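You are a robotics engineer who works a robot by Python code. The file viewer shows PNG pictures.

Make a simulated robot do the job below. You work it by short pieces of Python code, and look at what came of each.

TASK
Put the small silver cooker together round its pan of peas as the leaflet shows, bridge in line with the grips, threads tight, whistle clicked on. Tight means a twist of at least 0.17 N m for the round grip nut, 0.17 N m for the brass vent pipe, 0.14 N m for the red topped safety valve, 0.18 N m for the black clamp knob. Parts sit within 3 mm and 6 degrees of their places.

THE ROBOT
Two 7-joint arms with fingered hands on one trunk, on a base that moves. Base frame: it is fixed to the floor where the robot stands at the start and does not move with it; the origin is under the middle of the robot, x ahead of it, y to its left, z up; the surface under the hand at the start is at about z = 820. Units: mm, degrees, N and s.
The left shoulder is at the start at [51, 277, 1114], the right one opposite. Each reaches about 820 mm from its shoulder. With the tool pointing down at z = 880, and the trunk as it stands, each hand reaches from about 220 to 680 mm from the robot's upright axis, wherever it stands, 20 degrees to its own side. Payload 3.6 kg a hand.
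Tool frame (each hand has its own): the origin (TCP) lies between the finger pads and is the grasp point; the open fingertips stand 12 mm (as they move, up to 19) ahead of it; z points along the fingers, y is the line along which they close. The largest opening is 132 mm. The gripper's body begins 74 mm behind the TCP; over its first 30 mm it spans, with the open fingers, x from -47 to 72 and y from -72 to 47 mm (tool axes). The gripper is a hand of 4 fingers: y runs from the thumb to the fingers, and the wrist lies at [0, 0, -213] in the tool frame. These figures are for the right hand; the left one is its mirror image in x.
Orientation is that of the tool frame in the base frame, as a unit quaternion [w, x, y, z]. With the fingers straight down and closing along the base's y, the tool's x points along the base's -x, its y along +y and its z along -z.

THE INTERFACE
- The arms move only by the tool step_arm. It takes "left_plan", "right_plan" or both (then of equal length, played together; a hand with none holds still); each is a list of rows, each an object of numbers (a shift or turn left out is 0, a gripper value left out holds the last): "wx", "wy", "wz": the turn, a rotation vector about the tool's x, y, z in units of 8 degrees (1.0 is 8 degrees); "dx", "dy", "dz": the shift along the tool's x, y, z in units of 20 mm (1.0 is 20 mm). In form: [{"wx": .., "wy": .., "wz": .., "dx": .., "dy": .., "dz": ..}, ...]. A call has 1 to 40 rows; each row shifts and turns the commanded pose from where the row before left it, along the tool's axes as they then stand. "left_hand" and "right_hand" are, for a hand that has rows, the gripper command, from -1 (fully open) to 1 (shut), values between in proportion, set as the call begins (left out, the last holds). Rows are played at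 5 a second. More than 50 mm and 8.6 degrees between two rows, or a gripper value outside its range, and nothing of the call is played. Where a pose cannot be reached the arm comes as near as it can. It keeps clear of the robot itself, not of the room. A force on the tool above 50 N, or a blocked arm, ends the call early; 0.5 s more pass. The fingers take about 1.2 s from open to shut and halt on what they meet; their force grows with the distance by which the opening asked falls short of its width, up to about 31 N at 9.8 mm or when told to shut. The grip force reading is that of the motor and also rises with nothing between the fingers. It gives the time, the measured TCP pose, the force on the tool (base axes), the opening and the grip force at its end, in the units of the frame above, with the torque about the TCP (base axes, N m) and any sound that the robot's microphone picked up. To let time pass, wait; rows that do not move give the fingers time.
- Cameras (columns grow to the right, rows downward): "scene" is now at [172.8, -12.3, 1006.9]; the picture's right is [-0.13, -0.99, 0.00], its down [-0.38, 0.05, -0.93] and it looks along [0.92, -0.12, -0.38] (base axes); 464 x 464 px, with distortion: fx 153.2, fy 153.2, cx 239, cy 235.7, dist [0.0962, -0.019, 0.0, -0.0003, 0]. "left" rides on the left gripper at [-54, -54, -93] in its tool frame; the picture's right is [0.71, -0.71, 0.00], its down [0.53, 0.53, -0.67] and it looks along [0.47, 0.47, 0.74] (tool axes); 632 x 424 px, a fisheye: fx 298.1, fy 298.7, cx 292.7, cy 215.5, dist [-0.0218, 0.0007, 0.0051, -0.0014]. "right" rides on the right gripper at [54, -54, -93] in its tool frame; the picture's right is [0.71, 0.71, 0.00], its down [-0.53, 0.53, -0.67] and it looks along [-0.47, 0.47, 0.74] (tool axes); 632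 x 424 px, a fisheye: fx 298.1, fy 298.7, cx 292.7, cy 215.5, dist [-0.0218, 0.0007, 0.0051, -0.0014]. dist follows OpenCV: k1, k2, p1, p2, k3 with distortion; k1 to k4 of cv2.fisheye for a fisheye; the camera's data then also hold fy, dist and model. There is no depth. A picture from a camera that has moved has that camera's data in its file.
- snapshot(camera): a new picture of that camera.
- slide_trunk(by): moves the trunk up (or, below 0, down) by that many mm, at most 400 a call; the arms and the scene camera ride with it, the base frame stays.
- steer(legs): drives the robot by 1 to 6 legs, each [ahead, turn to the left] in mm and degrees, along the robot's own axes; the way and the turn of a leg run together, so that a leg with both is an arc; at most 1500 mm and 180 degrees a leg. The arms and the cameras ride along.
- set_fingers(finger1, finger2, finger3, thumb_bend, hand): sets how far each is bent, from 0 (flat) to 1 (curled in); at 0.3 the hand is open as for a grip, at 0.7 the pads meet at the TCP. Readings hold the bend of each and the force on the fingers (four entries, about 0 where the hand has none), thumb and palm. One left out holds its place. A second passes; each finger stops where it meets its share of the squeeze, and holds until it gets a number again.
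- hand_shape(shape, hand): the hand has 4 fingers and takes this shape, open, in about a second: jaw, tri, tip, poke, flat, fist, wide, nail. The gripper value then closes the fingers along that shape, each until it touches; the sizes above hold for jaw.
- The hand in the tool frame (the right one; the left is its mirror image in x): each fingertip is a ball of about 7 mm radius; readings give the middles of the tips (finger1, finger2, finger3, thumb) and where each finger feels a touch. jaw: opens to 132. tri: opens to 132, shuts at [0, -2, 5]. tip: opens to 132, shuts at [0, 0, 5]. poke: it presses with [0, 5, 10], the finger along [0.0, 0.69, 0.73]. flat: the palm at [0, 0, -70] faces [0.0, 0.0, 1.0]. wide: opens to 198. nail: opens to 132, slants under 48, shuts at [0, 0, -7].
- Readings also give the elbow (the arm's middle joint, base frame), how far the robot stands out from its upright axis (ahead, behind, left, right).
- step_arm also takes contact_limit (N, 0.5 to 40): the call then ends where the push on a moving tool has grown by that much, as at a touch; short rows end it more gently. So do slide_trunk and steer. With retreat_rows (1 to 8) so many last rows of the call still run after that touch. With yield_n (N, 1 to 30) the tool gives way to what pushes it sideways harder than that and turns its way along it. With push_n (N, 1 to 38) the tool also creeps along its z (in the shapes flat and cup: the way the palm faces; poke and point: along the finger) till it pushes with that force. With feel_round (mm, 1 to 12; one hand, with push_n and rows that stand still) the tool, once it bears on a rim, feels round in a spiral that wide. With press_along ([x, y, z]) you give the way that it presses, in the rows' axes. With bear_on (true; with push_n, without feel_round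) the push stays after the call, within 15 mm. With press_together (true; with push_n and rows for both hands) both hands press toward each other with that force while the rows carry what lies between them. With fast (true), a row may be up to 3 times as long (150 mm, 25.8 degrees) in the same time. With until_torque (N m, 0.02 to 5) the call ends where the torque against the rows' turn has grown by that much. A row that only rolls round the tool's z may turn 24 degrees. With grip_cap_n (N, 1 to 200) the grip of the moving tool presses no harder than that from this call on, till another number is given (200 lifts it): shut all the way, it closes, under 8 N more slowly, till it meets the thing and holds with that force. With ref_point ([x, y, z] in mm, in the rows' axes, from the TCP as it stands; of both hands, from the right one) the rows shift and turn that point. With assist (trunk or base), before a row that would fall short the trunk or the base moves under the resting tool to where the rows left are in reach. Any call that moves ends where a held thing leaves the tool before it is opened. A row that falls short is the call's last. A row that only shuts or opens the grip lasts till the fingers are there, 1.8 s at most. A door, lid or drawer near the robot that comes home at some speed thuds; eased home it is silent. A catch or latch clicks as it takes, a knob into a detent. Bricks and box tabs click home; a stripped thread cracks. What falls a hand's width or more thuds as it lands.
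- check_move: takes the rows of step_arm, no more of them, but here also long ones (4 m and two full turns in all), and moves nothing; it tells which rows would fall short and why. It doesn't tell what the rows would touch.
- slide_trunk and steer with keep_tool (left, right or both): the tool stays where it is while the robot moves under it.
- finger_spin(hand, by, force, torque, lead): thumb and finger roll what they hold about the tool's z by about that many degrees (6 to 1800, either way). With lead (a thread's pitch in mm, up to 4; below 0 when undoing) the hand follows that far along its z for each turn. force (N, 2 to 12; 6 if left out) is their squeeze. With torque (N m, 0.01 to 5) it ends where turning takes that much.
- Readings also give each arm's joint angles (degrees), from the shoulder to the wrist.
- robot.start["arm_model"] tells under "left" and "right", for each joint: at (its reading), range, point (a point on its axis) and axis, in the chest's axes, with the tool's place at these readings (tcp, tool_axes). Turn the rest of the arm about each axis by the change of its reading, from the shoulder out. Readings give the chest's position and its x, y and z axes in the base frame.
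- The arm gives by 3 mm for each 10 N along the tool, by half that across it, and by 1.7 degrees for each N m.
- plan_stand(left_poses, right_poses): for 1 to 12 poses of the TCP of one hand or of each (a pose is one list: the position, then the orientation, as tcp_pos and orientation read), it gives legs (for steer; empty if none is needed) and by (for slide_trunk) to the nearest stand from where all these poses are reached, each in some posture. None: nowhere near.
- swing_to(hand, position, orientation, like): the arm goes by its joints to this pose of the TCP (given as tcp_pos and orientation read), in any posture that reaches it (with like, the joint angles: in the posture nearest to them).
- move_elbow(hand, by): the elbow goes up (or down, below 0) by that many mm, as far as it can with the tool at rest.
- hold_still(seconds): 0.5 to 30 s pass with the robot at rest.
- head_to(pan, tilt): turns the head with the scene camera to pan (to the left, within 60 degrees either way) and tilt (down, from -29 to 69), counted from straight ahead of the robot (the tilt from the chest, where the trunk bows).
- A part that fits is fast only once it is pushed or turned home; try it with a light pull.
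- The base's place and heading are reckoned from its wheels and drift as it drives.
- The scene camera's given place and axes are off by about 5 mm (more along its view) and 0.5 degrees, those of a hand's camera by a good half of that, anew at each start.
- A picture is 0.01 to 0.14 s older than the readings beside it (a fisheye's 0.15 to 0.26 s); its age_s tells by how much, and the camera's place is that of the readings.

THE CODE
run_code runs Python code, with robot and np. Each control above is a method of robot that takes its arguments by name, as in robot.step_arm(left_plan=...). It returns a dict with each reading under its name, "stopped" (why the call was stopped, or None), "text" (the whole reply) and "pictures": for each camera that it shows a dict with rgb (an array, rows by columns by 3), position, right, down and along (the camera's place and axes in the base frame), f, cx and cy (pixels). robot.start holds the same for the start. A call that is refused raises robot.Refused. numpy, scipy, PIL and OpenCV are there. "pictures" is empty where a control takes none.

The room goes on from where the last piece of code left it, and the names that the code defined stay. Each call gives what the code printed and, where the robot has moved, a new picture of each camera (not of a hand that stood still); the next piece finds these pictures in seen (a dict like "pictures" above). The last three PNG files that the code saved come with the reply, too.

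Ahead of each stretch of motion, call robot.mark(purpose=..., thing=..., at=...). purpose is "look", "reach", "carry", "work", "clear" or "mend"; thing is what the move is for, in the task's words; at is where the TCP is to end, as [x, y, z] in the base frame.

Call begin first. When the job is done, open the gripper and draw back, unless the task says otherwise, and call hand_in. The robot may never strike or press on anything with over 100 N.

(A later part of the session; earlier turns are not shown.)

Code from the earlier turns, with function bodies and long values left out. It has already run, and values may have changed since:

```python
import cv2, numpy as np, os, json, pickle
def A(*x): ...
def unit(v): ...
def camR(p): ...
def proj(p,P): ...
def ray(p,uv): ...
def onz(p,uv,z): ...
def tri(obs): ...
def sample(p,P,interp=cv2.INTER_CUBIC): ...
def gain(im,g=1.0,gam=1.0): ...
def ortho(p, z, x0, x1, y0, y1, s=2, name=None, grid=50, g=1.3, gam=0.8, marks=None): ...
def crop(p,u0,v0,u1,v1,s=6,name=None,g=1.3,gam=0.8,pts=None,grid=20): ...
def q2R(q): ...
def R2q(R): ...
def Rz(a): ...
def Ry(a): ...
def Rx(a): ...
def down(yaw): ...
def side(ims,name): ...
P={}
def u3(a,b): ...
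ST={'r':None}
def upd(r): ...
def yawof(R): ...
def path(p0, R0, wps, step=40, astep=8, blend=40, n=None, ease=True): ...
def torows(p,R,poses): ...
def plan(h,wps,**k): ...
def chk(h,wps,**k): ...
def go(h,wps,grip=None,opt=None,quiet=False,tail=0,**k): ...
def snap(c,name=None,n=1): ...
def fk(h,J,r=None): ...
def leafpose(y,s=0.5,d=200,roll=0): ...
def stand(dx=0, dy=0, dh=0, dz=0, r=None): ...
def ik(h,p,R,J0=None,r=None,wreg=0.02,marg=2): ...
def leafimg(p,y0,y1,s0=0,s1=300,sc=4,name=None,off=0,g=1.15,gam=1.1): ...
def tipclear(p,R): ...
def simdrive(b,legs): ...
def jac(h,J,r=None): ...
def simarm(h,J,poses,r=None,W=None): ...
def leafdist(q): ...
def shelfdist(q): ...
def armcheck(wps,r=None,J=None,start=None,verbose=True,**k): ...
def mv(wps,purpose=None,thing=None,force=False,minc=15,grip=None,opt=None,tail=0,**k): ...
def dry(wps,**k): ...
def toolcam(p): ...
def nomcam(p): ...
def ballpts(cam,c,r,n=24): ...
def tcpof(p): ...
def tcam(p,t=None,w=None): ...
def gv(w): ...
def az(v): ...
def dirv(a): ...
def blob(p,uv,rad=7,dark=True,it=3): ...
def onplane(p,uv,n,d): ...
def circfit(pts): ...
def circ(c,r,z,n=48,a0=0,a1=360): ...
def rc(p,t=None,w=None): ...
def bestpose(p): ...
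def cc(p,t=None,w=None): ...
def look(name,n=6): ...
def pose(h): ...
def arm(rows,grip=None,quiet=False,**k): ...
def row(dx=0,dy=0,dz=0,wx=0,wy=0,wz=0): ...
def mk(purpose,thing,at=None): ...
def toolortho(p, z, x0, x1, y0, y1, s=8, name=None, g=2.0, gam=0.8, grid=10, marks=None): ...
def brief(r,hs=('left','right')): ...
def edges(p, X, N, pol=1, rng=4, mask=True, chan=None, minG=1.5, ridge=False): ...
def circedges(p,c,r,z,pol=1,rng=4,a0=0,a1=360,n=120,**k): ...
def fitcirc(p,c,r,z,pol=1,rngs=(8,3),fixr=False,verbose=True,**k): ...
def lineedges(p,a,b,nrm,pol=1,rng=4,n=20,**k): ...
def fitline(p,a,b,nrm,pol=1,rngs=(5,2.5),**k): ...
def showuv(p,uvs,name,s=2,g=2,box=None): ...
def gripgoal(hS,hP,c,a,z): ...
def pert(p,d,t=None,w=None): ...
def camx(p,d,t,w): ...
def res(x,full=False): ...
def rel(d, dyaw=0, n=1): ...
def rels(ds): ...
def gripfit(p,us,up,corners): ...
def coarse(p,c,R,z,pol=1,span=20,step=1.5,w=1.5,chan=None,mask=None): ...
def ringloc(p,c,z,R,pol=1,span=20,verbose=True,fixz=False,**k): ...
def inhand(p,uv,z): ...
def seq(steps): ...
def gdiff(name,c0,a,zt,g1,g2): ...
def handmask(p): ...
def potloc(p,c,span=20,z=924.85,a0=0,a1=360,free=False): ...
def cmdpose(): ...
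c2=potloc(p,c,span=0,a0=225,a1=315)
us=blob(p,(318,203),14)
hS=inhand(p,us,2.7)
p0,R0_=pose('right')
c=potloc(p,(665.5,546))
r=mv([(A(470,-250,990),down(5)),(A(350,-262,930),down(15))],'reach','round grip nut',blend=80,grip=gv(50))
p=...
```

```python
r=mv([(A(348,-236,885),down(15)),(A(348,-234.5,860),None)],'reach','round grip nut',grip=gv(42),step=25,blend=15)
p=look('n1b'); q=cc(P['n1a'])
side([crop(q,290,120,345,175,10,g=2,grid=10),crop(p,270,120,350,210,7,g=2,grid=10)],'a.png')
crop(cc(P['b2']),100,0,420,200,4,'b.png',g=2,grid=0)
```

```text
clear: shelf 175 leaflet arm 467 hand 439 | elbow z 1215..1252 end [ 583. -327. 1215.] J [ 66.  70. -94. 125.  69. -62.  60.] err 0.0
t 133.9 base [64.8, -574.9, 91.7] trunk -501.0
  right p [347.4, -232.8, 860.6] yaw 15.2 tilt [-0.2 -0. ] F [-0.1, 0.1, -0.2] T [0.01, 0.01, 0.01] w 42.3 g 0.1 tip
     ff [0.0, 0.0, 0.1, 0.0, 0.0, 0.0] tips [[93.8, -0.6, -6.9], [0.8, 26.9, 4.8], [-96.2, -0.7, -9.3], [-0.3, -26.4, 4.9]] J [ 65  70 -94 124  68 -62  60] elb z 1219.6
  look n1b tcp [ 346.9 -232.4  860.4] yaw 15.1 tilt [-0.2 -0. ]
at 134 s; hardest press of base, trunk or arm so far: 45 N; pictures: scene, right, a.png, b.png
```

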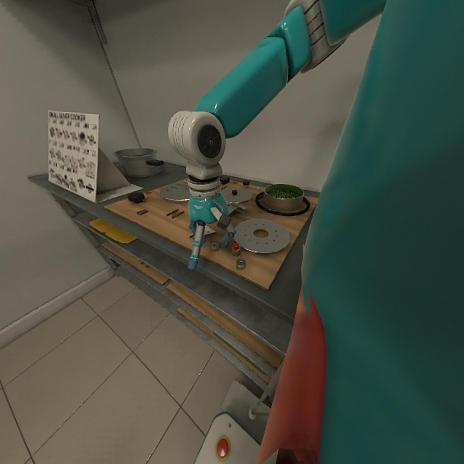

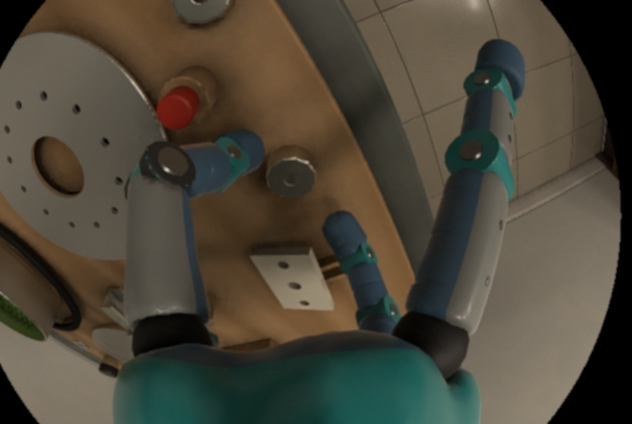

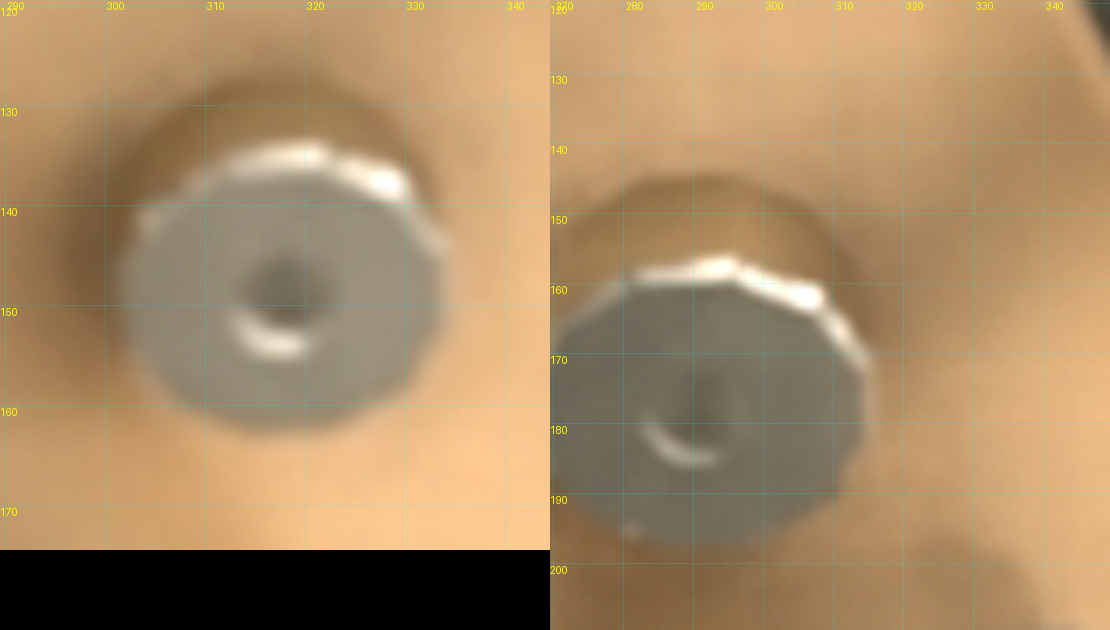

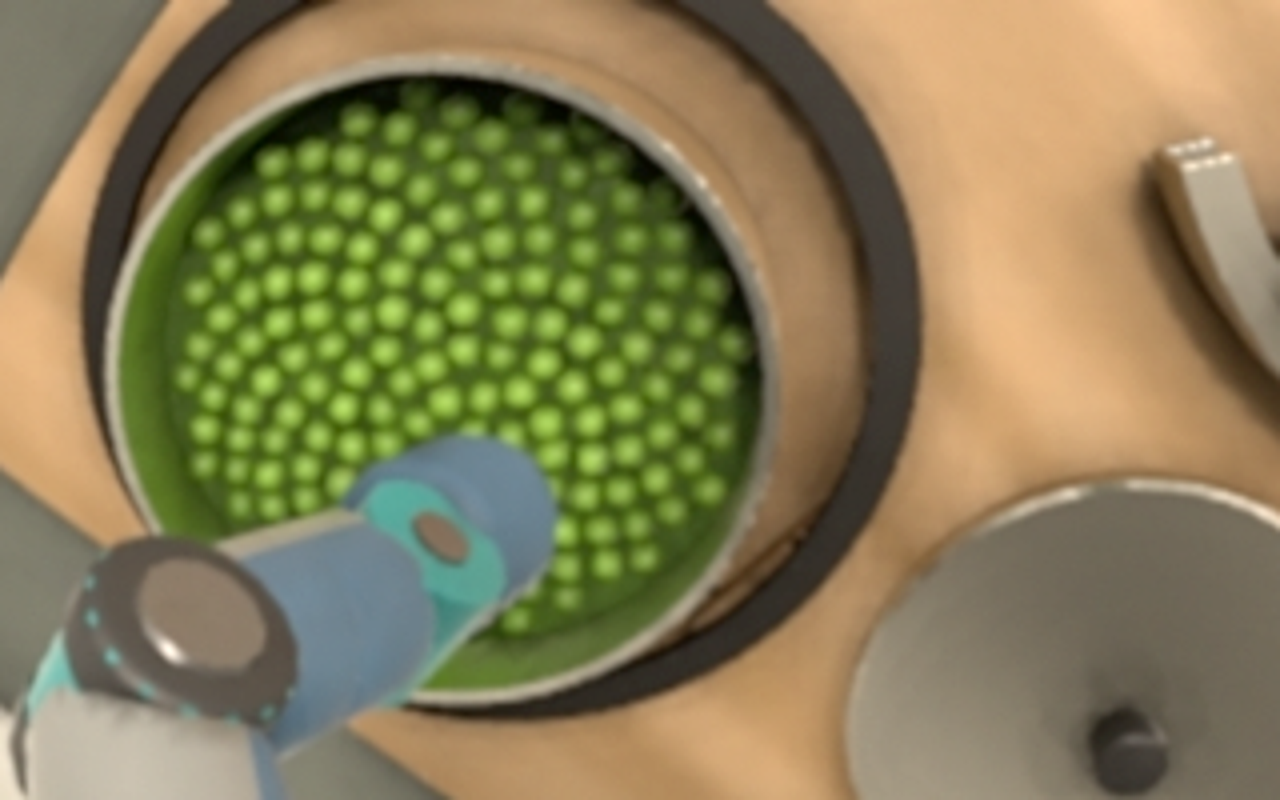

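```python
p=cc(P['n1b']); q=cc(P['n1a'])
print(tri([(q,A(318.2,148.8)),(p,A(291.2,178.8))]))
for pp in (q,p): print(fitcirc(pp,(348,-234.5),11.3,841,pol=-1,rngs=(5,3),a0=-30,a1=150,n=40,chan=(1,0,0))[:2],onz(pp,A(318.2,148.8) if pp is q else A(291.2,178.8),841))
cn=onz(p,A(291.2,178.8),841); d=cn-pose('right')[0]; print(d,'cmd',cmdpose())
r=arm(seq([(d[0]*.7,d[1]*.7,-7),(0,0,-5),(0,0,-3),(0,0,-2),(0,0,-2),(0,0,-2)]),contact_limit=2.5)
p=look('n1c'); toolortho(p,p['tp'][2]-841,-25,25,-25,25,10,'a.png',grid=5)
```

```text
(array([ 344.34, -242.61,  857.08]), [1.02, 1.62])
  circle [ 348.06 -233.86] r 10.86 z 841 n 35 inl 35 med 0.06
(array([ 348.06, -233.86]), np.float64(10.863754835399687)) [ 347.71 -234.75  841.  ]
  circle [ 349.94 -231.91] r 10.75 z 841 n 38 inl 35 med 0.22
(array([ 349.94, -231.91]), np.float64(10.745700711850223)) [ 349.73 -232.3   841.  ]
[  2.79   0.12 -19.4 ] cmd [ 347.73 -232.93  861.63]
t 135.9 base [64.8, -574.9, 91.7] trunk -503.0
  right p [350.4, -232.7, 843.2] yaw 15.2 tilt [-0.3  0.2] F [-0.1, -0.5, 3.9] T [0.09, 0.01, 0.04] w 42.2 g 0.1 tip
     ff [0.0, 2.6, 0.0, 0.0, 0.0, 0.0] tips [[89.0, 0.0, -4.1], [0.8, 26.9, 4.8], [-96.2, -0.7, -9.3], [-0.3, -26.4, 4.9]] J [ 63  69 -95 122  66 -61  59] elb z 1205.7
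  >> right_touch: [-, [-1.9, 26.3, 13.1], -, -]
  >> stopped in row 6 (right hand): the force on the tool changed by as much as was asked; the commanded pose now lies on the row's line, as far along as the tool got
  look n1c tcp [ 350.5 -232.3  842.8] yaw 15.1 tilt [-0.2  0.1]
at 136 s; hardest press of base, trunk or arm so far: 45 N; pictures: scene, right, a.png
```

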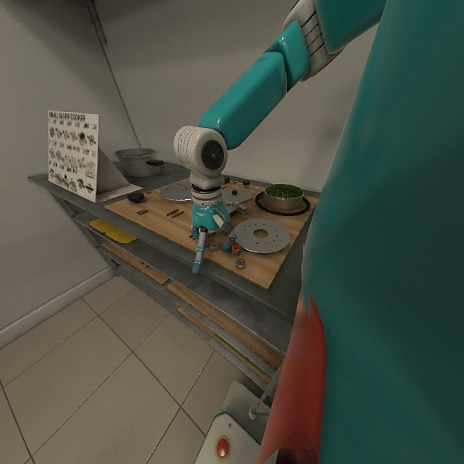

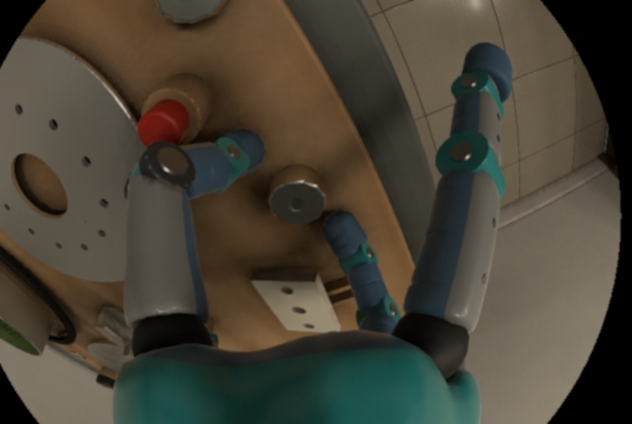

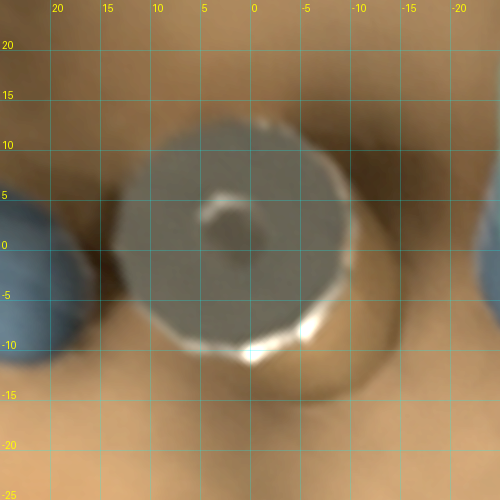

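```python
r=arm([row(dx=-.6,dy=.6,dz=-1.3),row()],quiet=True)
r=arm([row()],grip=1.0,grip_cap_n=14)
mk('carry','round grip nut',[352,-232,890])
r=arm([row(dz=-6),row(dz=-12),row(dz=-18),row(dz=-12)])
p=look('n1d'); toolortho(p,1,-25,25,-25,25,12,'a.png',grid=5)
```

```text
t 138.2 base [64.8, -574.9, 91.7] trunk -503.0
  right p [352.1, -232.3, 842.5] yaw 15.2 tilt [-0.2 -0.1] F [-0.1, -0.7, -0.1] T [-0.01, -0.03, 0.01] w 19.5 g 13.7 tip
     ff [0.0, 11.5, 0.0, 0.1, 11.6, 0.0] tips [[87.1, 0.9, -1.6], [0.0, 15.4, 4.9], [-85.3, -0.6, -0.4], [-0.5, -14.7, 4.6]] J [ 63  69 -95 122  66 -61  59] elb z 1204.6
  >> left_mean force: [0.1, -0.25, 0.13]
  >> right_mean force: [0.19, 0.0, 0.35]
  >> right_touch: [-, [-0.7, 10.5, 4.6], -, [0.9, -11.2, 4.9]]
t 139.6 base [64.8, -574.9, 91.7] trunk -503.0
  right p [350.8, -232.2, 890.9] yaw 15.2 tilt [-0.2 -0.1] F [-0.4, -1.0, -0.3] T [-0.02, 0.02, 0.02] w 19.5 g 13.8 tip
     ff [0.0, 11.6, 0.0, 0.0, 11.6, 0.1] tips [[74.7, -0.3, 4.2], [0.0, 15.4, 4.9], [-85.4, -0.9, 0.5], [-0.5, -14.7, 4.6]] J [ 67  74 -92 127  72 -65  58] elb z 1235.1
  >> right_touch: [-, [-1.4, 11.4, 4.9], -, [1.0, -10.9, 4.3]]
  look n1d tcp [ 350.6 -231.5  890.7] yaw 15.1 tilt [-0.2 -0. ]
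at 140 s; hardest press of base, trunk or arm so far: 45 N; pictures: scene, right, a.png
```

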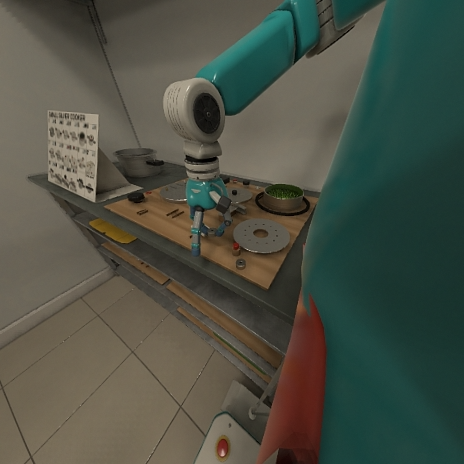

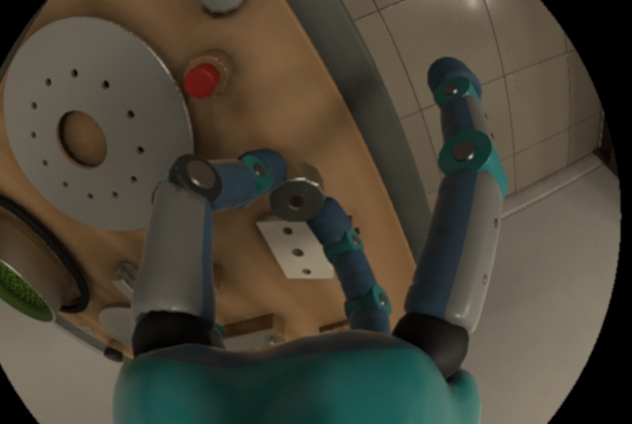

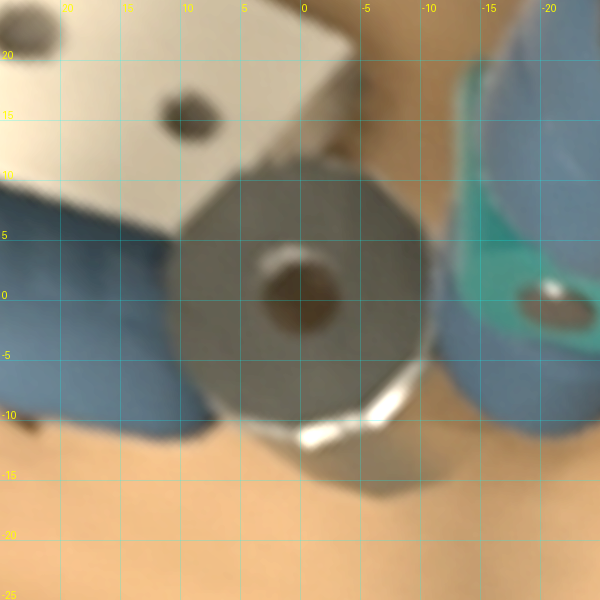

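```python
h10=r'''
def base(): return A(ST['r']['robot x, y, heading'])
def leg_to(y,hd=None,x=55):
    # one arc that ends near y, steering gently toward the line x and heading 90
    b=base(); L=y-b[1]
    hm=90+np.degrees(np.arctan((b[0]-x)/L))            # mean heading that would reach x
    h1=np.clip(2*hm-b[2],88.8,91.2) if hd is None else hd
    m=np.radians((h1+b[2])/2); return [float(L),float(h1-b[2])],A(b[0]+L*np.cos(m),b[1]+L*np.sin(m),h1)
def before(p,R,b1):
    # the pose now that the drive to b1 turns into (p,R)
    b=base(); Q=Rz(b[2]-b1[2]); return Q@(A(p)-A(b1[0],b1[1],0))+A(b[0],b[1],0),Q@R
def drive(leg,purpose,thing,at):
    mk(purpose,thing,at); r=upd(robot.steer(legs=[leg])); brief(r,'right'); return r
'''
open('h10.py','w').write(h10); exec(h10)
leg,b1=leg_to(215); t,R=before(A(660,685,985),down(91),b1); print(leg,b1,t)
r=mv([(A(400,-222,950),down(25)),(t,R)],'carry','round grip nut',blend=80)
if r:
    drive(leg,'carry','round grip nut',[660,685,985])
    p=look('fN1'); c=potloc(p,(666,543)); ortho(p,897,610,720,620,740,8,'a.png',g=2.4,grid=10)
```

```text
[789.9, -1.978377434076691] [ 55.   214.94  89.72] [653.21 -84.23 985.  ]
clear: shelf 135 leaflet arm 342 hand 316 | elbow z 1246..1292 end [ 607. -361. 1268.] J [ 71.  82. -86.  64. 107. -74. -97.] err 0.0
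t 142.3 base [64.8, -574.9, 91.7] trunk -503.0
  right p [653.3, -84.2, 983.8] yaw 92.9 tilt [-0.3 -0. ] F [0.4, 0.1, -0.1] T [0.05, 0.02, -0.01] w 19.5 g 13.9 tip
     ff [0.1, 11.7, 0.1, 0.1, 11.7, 0.1] tips [[74.7, -0.3, 4.2], [0.0, 15.4, 4.9], [-85.4, -0.9, 0.5], [-0.5, -14.7, 4.6]] J [ 70  82 -85  64 106 -75 -97] elb z 1265.3
  >> right_touch: [-, [0.2, 11.6, 5.4], -, [-0.3, -11.3, 4.9]]
t 146.8 base [49.9, 198.1, 89.7] trunk -501.0
  right p [659.8, 666.6, 983.6] yaw 90.6 tilt [-0.2 -0. ] F [0.2, 0.3, 0.0] T [-0.03, 0.0, 0.04] w 19.5 g 14.0 tip
     ff [0.1, 11.7, 0.0, 0.0, 11.8, 0.1] tips [[74.7, -0.3, 4.2], [0.0, 15.4, 4.9], [-85.4, -0.9, 0.5], [-0.5, -14.7, 4.6]] J [ 70  82 -85  64 106 -75 -96] elb z 1266.5
  >> right_touch: [-, [0.1, 11.0, 5.1], -, [0.1, -10.6, 4.7]]
  look fN1 tcp [658.9 666.5 983.4] yaw 90.6 tilt [-0.2  0. ]
  pot centre [661.43 549.19] free fit [660.5  549.84 103.36] n 45 rms 0.11
at 147 s; hardest press of base, trunk or arm so far: 45 N; pictures: scene, right, left, a.png
```

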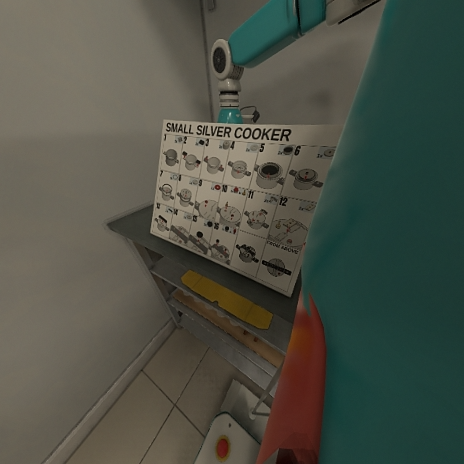

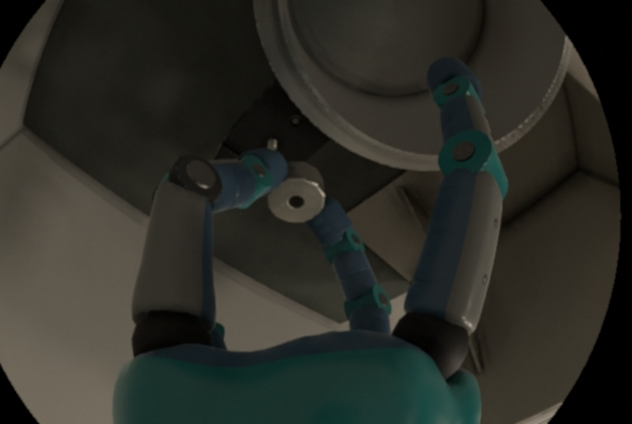

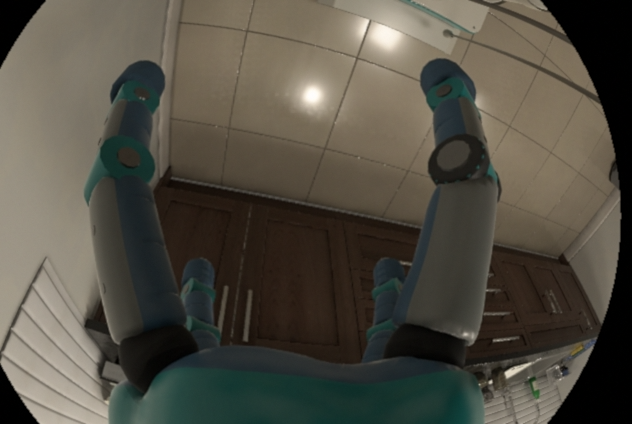

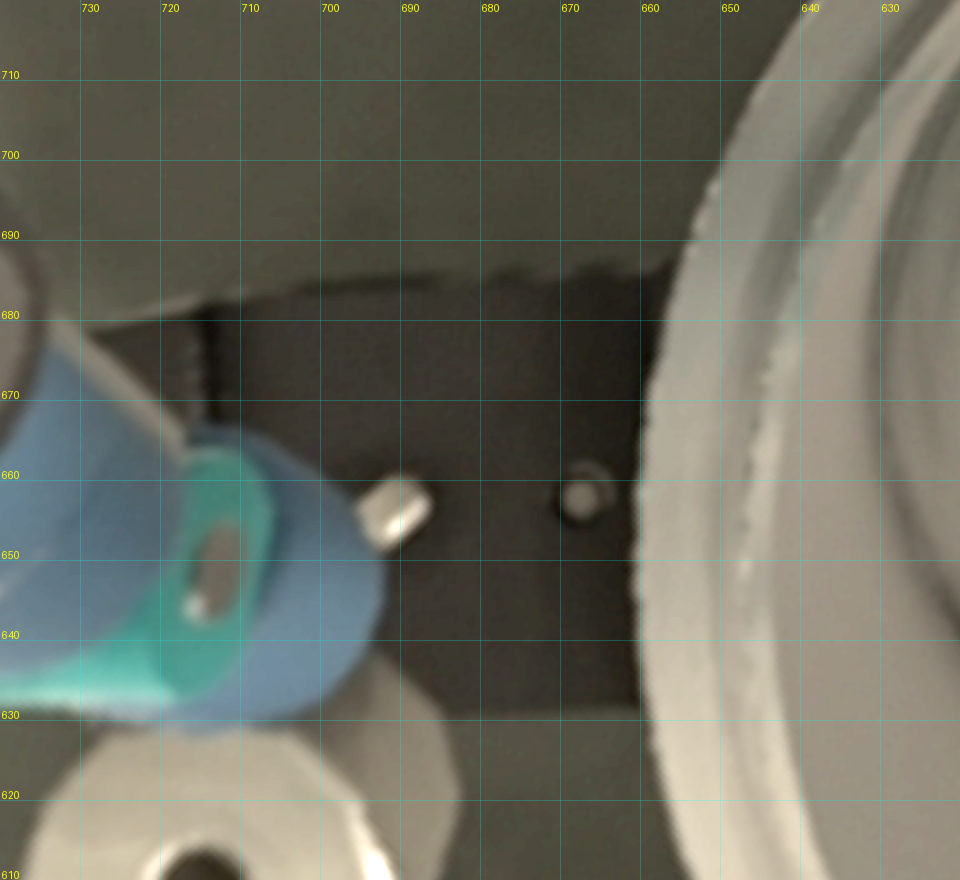

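```python
p=cc(P['fN1']); un=blob(p,(296,201),11); hN=inhand(p,un,1); print('nut in hand',hN)
pin=onz(p,blob(p,(295,120),4,dark=False),896.5); print(pin,pin-c,az(pin-c))
p6=cc(P['fA6']); pin6=onz(p6,blob(p6,(349,169),7,dark=False),896.5); print('ref pin',pin6,'stud top',onz(p6,A(306.5,218.7),908), onz(p6,A(306.5,218.7),908)-pin6)
R=down(91.5); st=pin+22*dirv(91.6); t=st-R@A(-.6,.2,0); t[2]=930
r=mv([(t+A(0,0,22),R),(t,R)],'carry','round grip nut',step=18,blend=10)
p=look('fN2'); c=potloc(p,c,span=0,a0=45,a1=135); ortho(p,896.5,630,700,640,710,10,'a.png',g=2.6,grid=5); print('cmd',cmdpose())
```

```text
nut in hand [-0.27 -0.19  1.  ]
[657.57 667.48 896.5 ] [ -3.86 118.29 -28.35] 91.86744585048758
ref pin [667.49 656.05 896.5 ] stud top [666.67 678.59 908.  ] [-0.82 22.54 11.5 ]
clear: shelf 168 leaflet arm 79 hand 104 | elbow z 1228..1259 end [ 584.  422. 1229.] J [  66.   73.  -85.   53.  106.  -71. -101.] err 0.0
t 148.2 base [49.9, 197.8, 89.7] trunk -501.0
  right p [658.1, 687.4, 931.0] yaw 91.5 tilt [0.1 0.2] F [0.3, 0.2, 0.4] T [-0.04, 0.0, -0.02] w 19.5 g 14.6 tip
     ff [0.0, 11.7, 0.0, 0.0, 11.7, 0.0] tips [[74.7, -0.3, 4.2], [0.0, 15.4, 4.9], [-85.4, -0.9, 0.5], [-0.5, -14.7, 4.6]] J [  65   73  -84   54  106  -71 -100] elb z 1230.6
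  >> right_touch: [-, [0.1, 10.7, 4.9], -, [-0.2, -11.4, 5.7]]
  look fN2 tcp [658.2 687.6 930.3] yaw 91.5 tilt [0.1 0.2]
  pot centre [661.8  547.76] free fit [661.98 550.24 101.8 ] n 72 rms 0.08
cmd [657.94 687.94 930.04]
at 148 s; hardest press of base, trunk or arm so far: 45 N; pictures: scene, right, a.png
```

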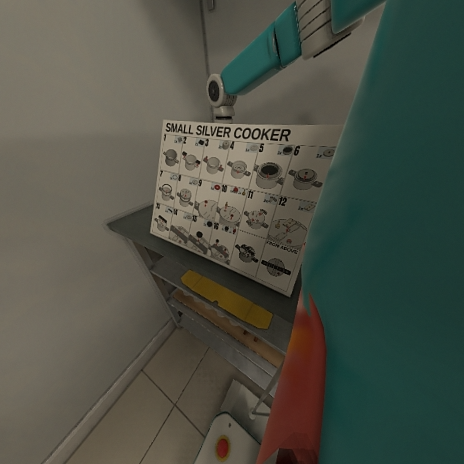

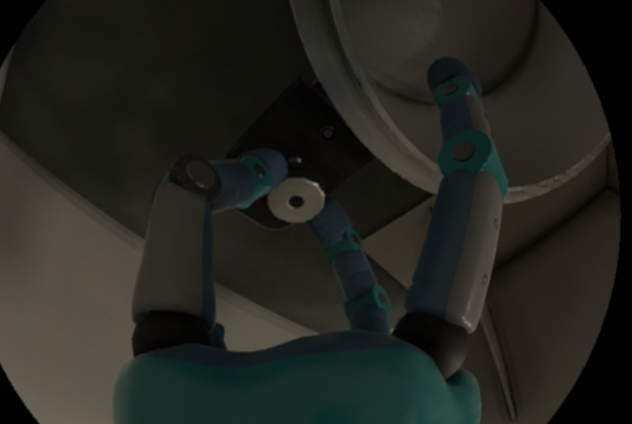

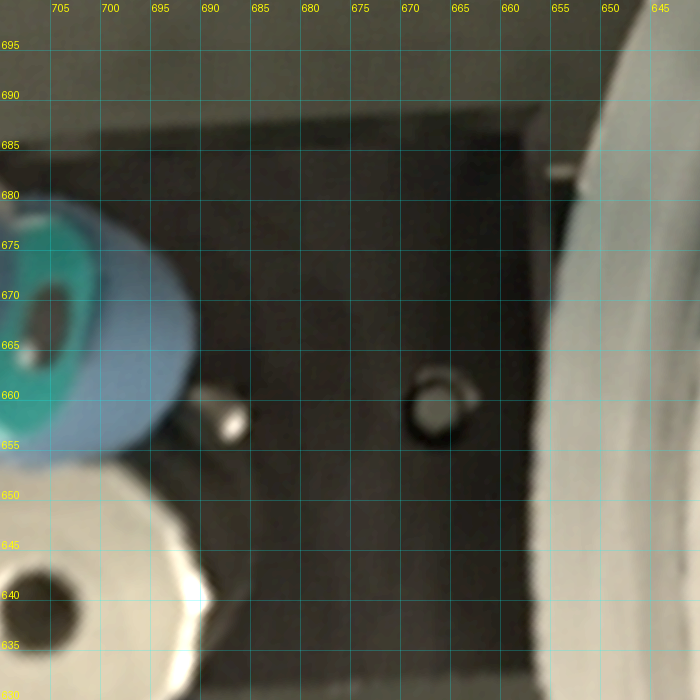

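```python
mk('work','round grip nut',[658,688,918])
r=arm(seq([(0,.4,-2.5)]+[(0,0,-2)]*8),contact_limit=2.5)
p=look('fN3'); c=potloc(p,c,span=0,a0=45,a1=135); print('pin',onz(p,blob(p,(335,143),5,dark=False),896.5),'nut',inhand(p,blob(p,(296,201),11),1)); crop(p,230,100,380,260,6,'a.png',g=2.6,grid=10)
```

```text
t 150.0 base [49.9, 197.8, 89.7] trunk -501.0
  right p [658.4, 686.5, 919.4] yaw 91.5 tilt [0.1 0.2] F [-2.1, -0.9, -0.6] T [-0.02, 0.04, 0.04] w 19.8 g 13.6 tip
     ff [0.0, 13.2, 0.0, 0.0, 11.4, 0.0] tips [[74.7, -0.3, 4.2], [-0.3, 14.8, 4.1], [-85.4, -0.9, 0.5], [-0.5, -14.7, 4.6]] J [  64   72  -84   52  106  -70 -101] elb z 1222.3
  >> right_touch: [-, [-0.2, 11.3, 3.5], -, [-0.6, -10.8, 5.4]]
  >> stopped in row 6 (right hand): the force on the tool changed by as much as was asked; the commanded pose now lies on the row's line, as far along as the tool got
  look fN3 tcp [658.7 687.5 919.8] yaw 91.5 tilt [0.1 0.2]
  pot centre [660.99 546.98] free fit [661.   547.1  104.09] n 67 rms 0.10
pin [658.86 665.54 896.5 ] nut [-0.35 -0.23  1.  ]
at 150 s; hardest press of base, trunk or arm so far: 45 N; pictures: scene, right, a.png
```

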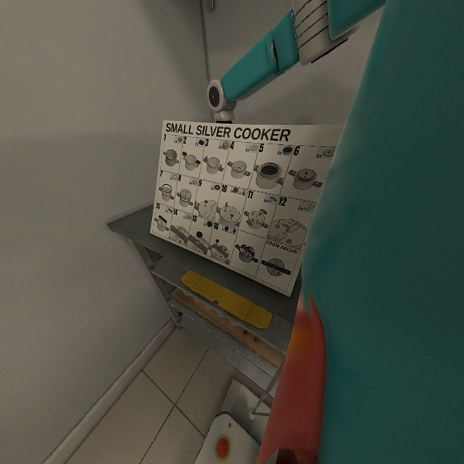

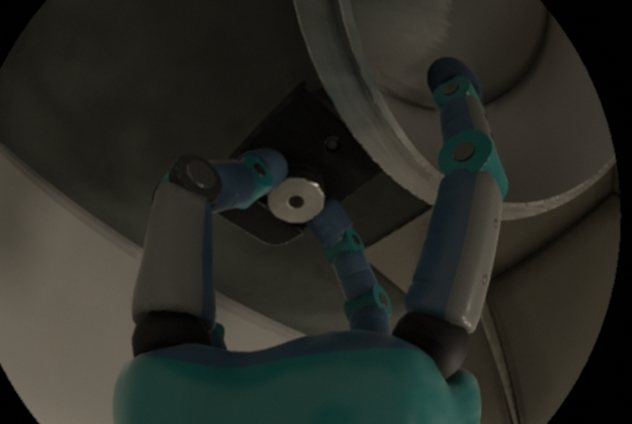

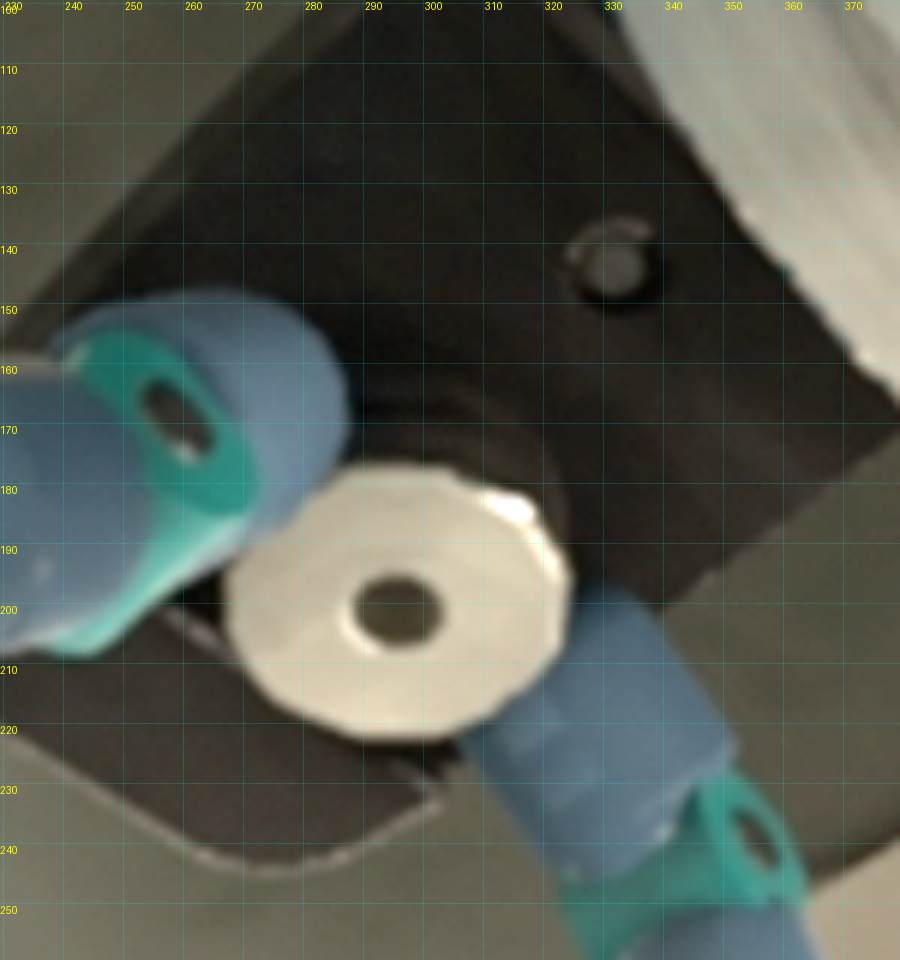

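```python
r=arm(seq([(-.6,0,-.5),(0,0,0)]),push_n=3)
p=look('fN4'); print('nut',inhand(p,blob(p,(296,201),11),1))
r=upd(robot.finger_spin(hand='right',by=360,force=6,torque=0.08,lead=1.5)); brief(r,'right')
p=look('fN5'); c=potloc(p,c,span=0,a0=45,a1=135); crop(p,230,100,380,260,6,'a.png',g=2.6,grid=10)
```

```text
t 150.9 base [49.9, 197.8, 89.7] trunk -501.0
  right p [659.3, 688.7, 918.5] yaw 91.5 tilt [0.2 0.3] F [-0.3, 1.2, -0.2] T [-0.03, 0.01, -0.04] w 19.8 g 13.3 tip
     ff [0.1, 13.2, 0.1, 0.0, 12.9, 0.0] tips [[74.7, -0.3, 4.2], [0.5, 14.6, 5.0], [-85.4, -0.9, 0.5], [-0.5, -14.5, 3.1]] J [  64   72  -84   52  105  -70 -101] elb z 1220.7
  >> right_touch: [-, [0.1, 11.1, 5.0], -, [-1.0, -11.2, 4.2]]
  look fN4 tcp [658.9 688.6 918. ] yaw 91.5 tilt [0.2 0.2]
nut [-0.35 -0.23  1.  ]
t 163.8 base [49.9, 197.8, 89.7] trunk -501.0
  right p [656.7, 689.0, 914.8] yaw 113.3 tilt [0.4 0. ] F [-0.2, 0.1, 0.5] T [-0.01, 0.02, -0.01] w 27.1 g 0.1 tip
     ff [0.1, 0.0, 0.1, 0.0, 0.0, 0.0] tips [[94.1, 0.4, -7.2], [0.0, 20.5, 4.8], [-96.5, -0.5, -9.8], [0.4, -21.6, 4.9]] J [  60   71  -76   52  100  -73 -122] elb z 1210.1
  >> left_mean force: [-0.03, -0.14, 0.08]
  >> right_mean force: [-0.23, 0.11, 0.36]
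  >> fingers rolled: 38.0
  >> strokes: 2
  >> stopped: the twist at the wrist rose to the torque asked for
  look fN5 tcp [658.  688.6 914.7] yaw 113.2 tilt [ 0.4 -0.1]
  pot centre [655.46 548.72] free fit [655.22 547.27 105.59] n 83 rms 0.16
at 164 s; hardest press of base, trunk or arm so far: 45 N; pictures: scene, right, a.png
```

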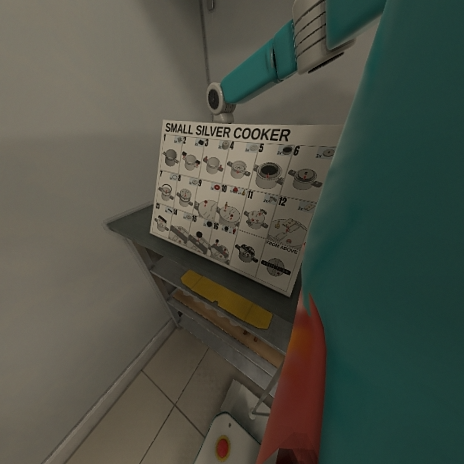

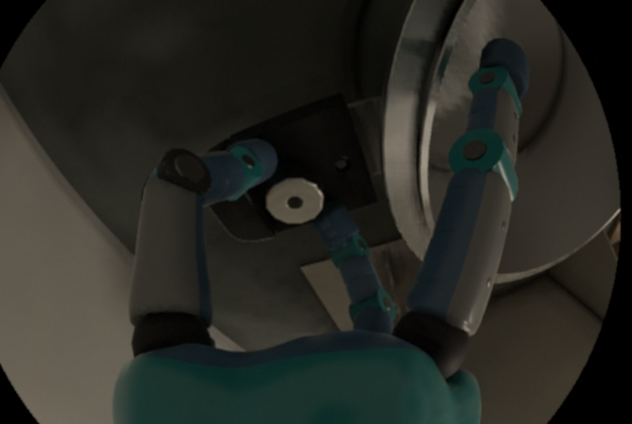

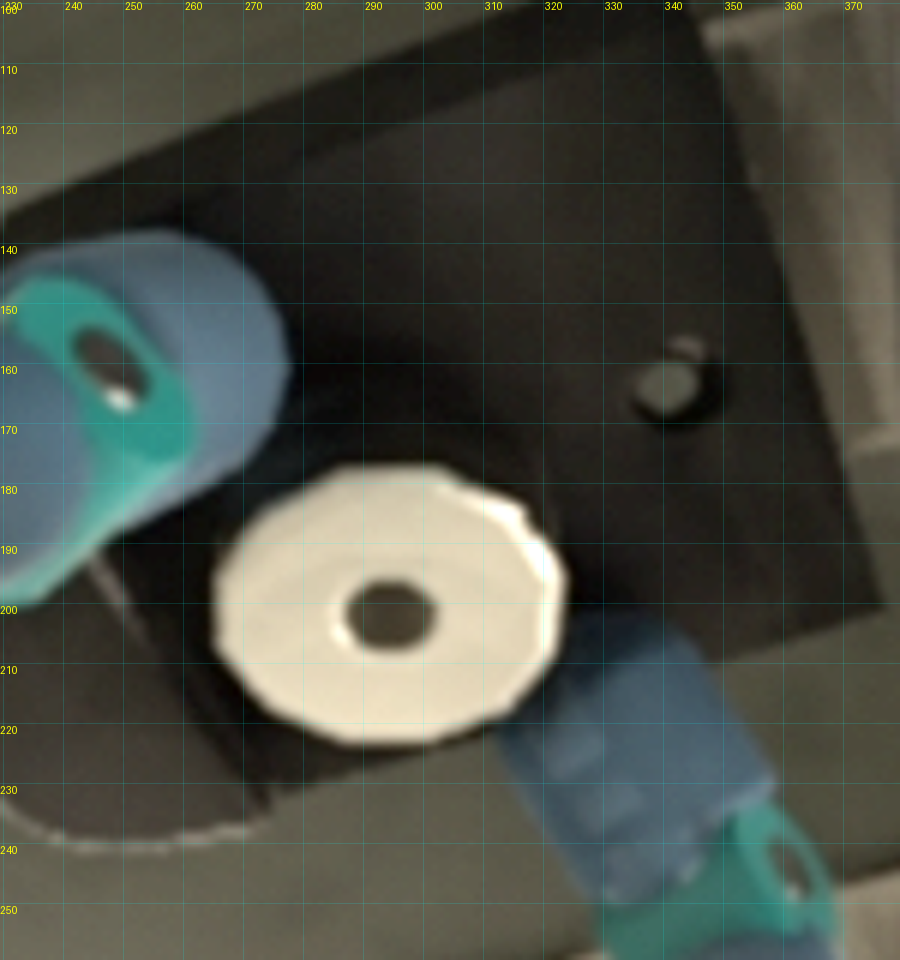

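```python
p=cc(P['fN5']); c=potloc(p,(655.5,548.7),span=0); un=blob(p,(294,202),11)
for z in (0,1,2): print(inhand(p,un,z))
nc=fitcirc(tcam(p)|dict(st=p['st']),(0,0),11.6,1,pol=1,rngs=(4,2),mask=False,n=60)
print('nut world',p['tp']+p['tR']@inhand(p,un,1),'axis',az(p['tp']+p['tR']@inhand(p,un,1)-c))
for n,a,b in [('n1d',(200,175),(260,170)),('fN5',(186,165),(248,160)),('gA5',(168,160),(232,152)),('gA1',(143,154),(192,123))]:
    print(n,P[n]['st']['right_fingertips'][3],onplane(tcam(P[n]),A([a,b]),(1,0,0),8.5))
print('f1',P['fN5']['st']['right_fingertips'][0],onplane(tcam(P['fN5']),A([(475,150),(486,78)]),(0,1,0),-8.5))
q=cc(P['fA6']); crop(q,195,185,320,285,8,'a.png',g=2.8,grid=10); q=cc(P['gA5']); crop(q,195,185,320,285,8,'b.png',g=2.8,grid=10)
```

```text
pot centre [655.   548.71] free fit [655.48 548.16 104.71] n 39 rms 0.22
[-0.46 -0.86  0.  ]
[-1.03 -0.27  1.  ]
[-1.6   0.31  2.  ]
  circle [-1.05 -0.4 ] r 12.08 z 1 n 60 inl 60 med 0.10
nut world [657.83 689.65 913.69] axis 88.84817133864586
n1d [-0.5, -14.7, 4.6] [[  8.5  -44.25 -34.28]
 [  8.5  -26.2  -12.99]]
fN5 [0.4, -21.6, 4.9] [[  8.5  -48.73 -34.29]
 [  8.5  -31.46 -12.63]]
gA5 [0.0, -28.8, 4.3] [[  8.5  -53.37 -36.9 ]
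 [  8.5  -37.72 -14.88]]
gA1 [0.1, -49.5, 5.1] [[  8.5  -59.27 -40.53]
 [  8.5  -53.37 -15.61]]
f1 [94.1, 0.4, -7.2] [[ 63.77  -8.5  -43.27]
 [ 82.11  -8.5  -22.49]]
at 164 s; hardest press of base, trunk or arm so far: 45 N; pictures: a.png, b.png
```

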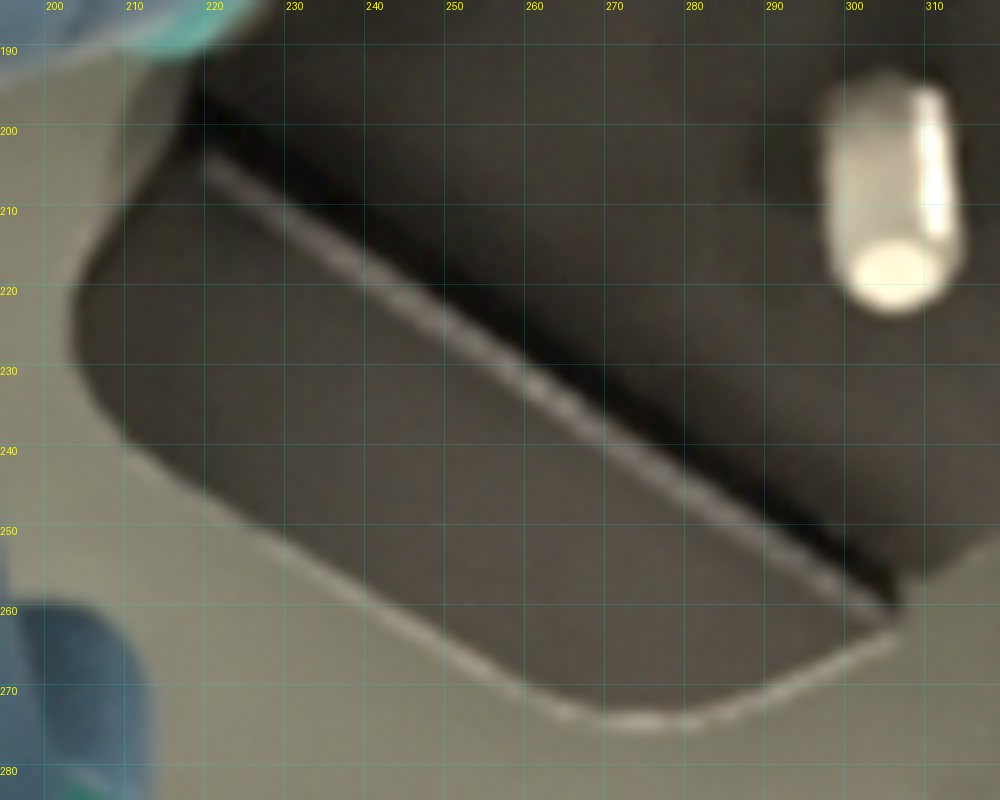

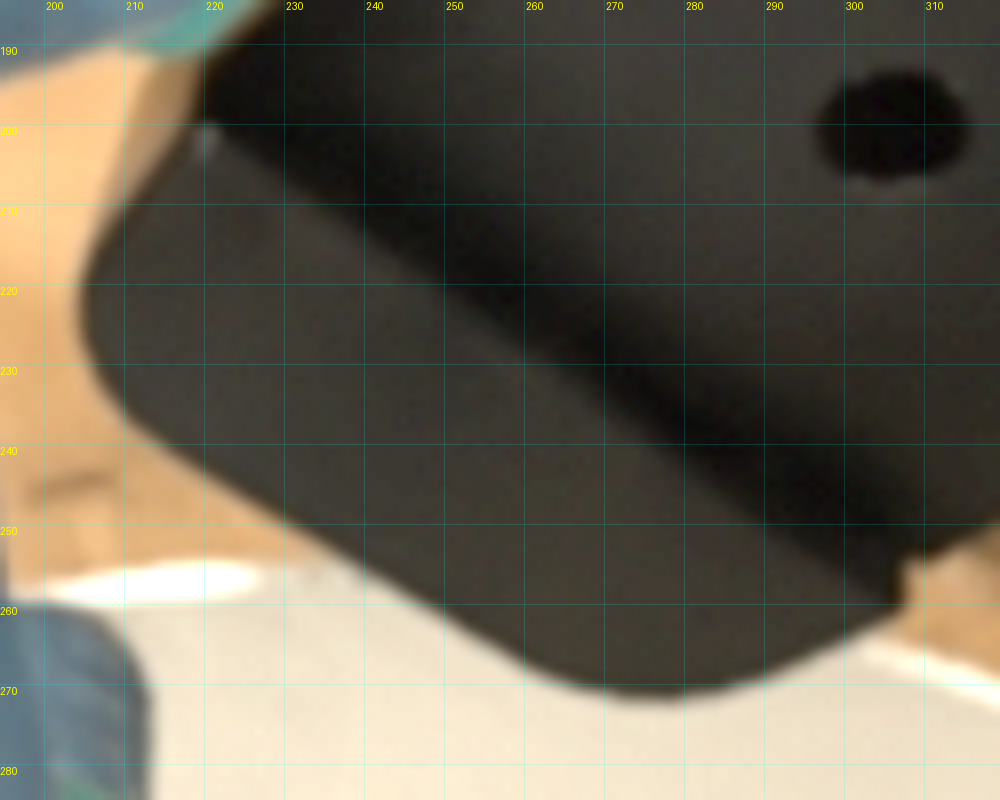

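```python
def nutfit(p,z0=1,r0=11.9,guess=(0,0)):
    cam=tcam(p); c,r_,uv=fitcirc(cam,guess,r0,z0,pol=1,rngs=(5,3,2),mask=False,n=72,verbose=False)
    z=cam['position'][2]+(z0-cam['position'][2])*r0/r_; cf,e=circfit(onz(cam,uv,z)); return A(cf[0],cf[1],z),r_
for n in ('fN1','fN2','fN3','fN4','fN5'):
    p=cc(P[n]); print(n,nutfit(p),p['tp'])
```

```text
fN1 (array([-0.64,  0.19,  1.62]), np.float64(11.823260869421784)) [658.88 666.5  983.42]
fN2 (array([-0.28, -0.32,  0.97]), np.float64(11.90344190686316)) [658.22 687.64 930.25]
fN3 (array([-0.48, -0.14,  1.18]), np.float64(11.87804984947425)) [658.72 687.49 919.75]
fN4 (array([-0.31, -0.34,  0.88]), np.float64(11.914333911116294)) [658.91 688.62 918.04]
fN5 (array([-0.24, -1.23, -0.41]), np.float64(12.077585239446572)) [657.98 688.6  914.69]
at 164 s; hardest press of base, trunk or arm so far: 45 N; pictures: none, as the robot has not moved
```

```python
def status(name,c):
    p=look(name); nf,r_=nutfit(p); w=p['tp']+p['tR']@nf; print('  nut tool',nf,'world',w); c=potloc(p,c,span=0); print('  axis %.1f'%az(w-c),'R %.1f'%np.linalg.norm((w-c)[:2])); return p,nf,c
r=arm([row(dx=-.5,dy=-.5),row(wz=15),row(wz=15),row(wz=14)],grip=1.0,grip_cap_n=14,push_n=3,until_torque=0.12) if False else None
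r=arm([row(dx=-.5,dy=-.5,wz=3)],quiet=True)
r=arm([row(),row(wz=14),row(wz=14),row(wz=14),row()],grip=1.0,grip_cap_n=14,push_n=3,until_torque=0.12)
p,nf,c=status('fN6',c); crop(p,230,100,380,260,5,'a.png',g=2.6,grid=10)
```

```text
t 166.7 base [49.9, 197.8, 89.7] trunk -501.0
  right p [658.8, 688.8, 912.1] yaw 68.4 tilt [0.4 0.3] F [0.5, -0.4, 3.3] T [-0.03, -0.03, 0.02] w 18.5 g 14.4 tip
     ff [0.1, 14.9, 0.0, 0.0, 14.6, 0.0] tips [[78.1, 0.3, 2.2], [0.2, 14.9, 5.5], [-76.5, 0.3, 4.0], [-0.2, -15.6, 5.0]] J [ 60  71 -74  51 100 -72 -78] elb z 1206.2
  >> right_touch: [-, [-0.3, 11.1, 4.9], -, [0.5, -10.8, 5.3]]
  look fN6 tcp [658.4 689.2 912.3] yaw 68.4 tilt [0.3 0.3]
  nut tool [ 0.18 -0.   -1.66] world [658.29 689.   913.93]
  pot centre [648.97 547.63] free fit [648.98 547.61 104.22] n 29 rms 0.09
  axis 86.2 R 141.7
at 167 s; hardest press of base, trunk or arm so far: 45 N; pictures: scene, right, a.png
```

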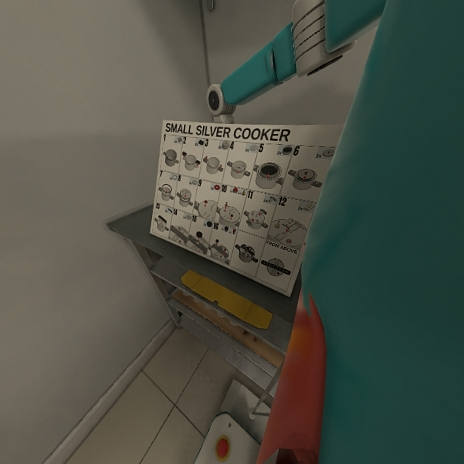

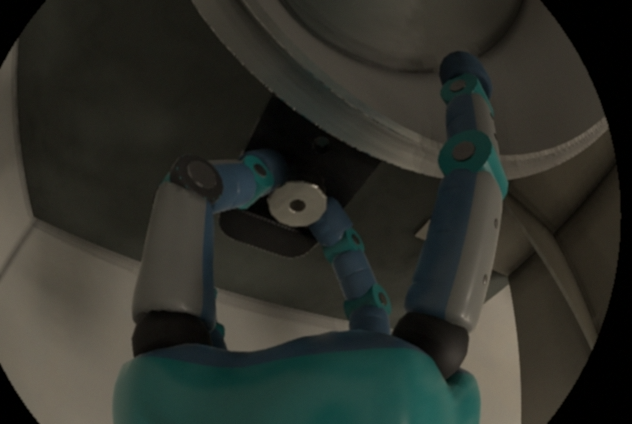

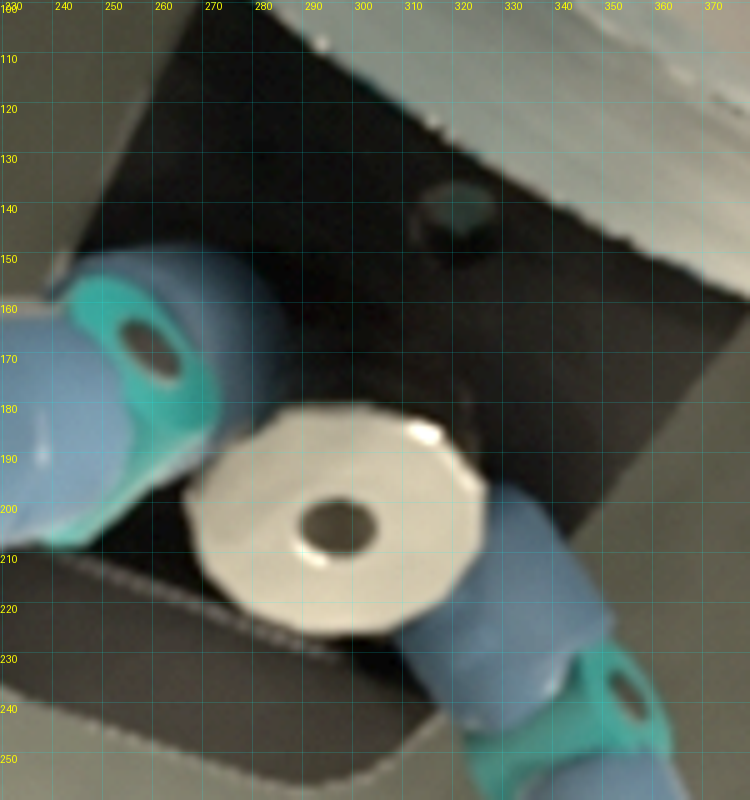

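```python
ims=[]
for n in ('fN3','fN5','fN6'):
    p=cc(P[n]); ims.append(ortho(p,898,600,720,630,745,4,None,g=3.2,gam=.7,grid=20))
side(ims,'a.png')
p=cc(P['fN6']); c=potloc(p,(649,547.6),span=0); c=potloc(p,(655,548.7),span=0); showuv(p,[ST['uv']],'b.png',g=2.5)
```

```text
pot centre [648.97 547.63] free fit [648.98 547.61 104.22] n 29 rms 0.09
  pot centre [648.97 547.63] free fit [648.98 547.61 104.22] n 29 rms 0.09
at 167 s; hardest press of base, trunk or arm so far: 45 N; pictures: a.png, b.png
```

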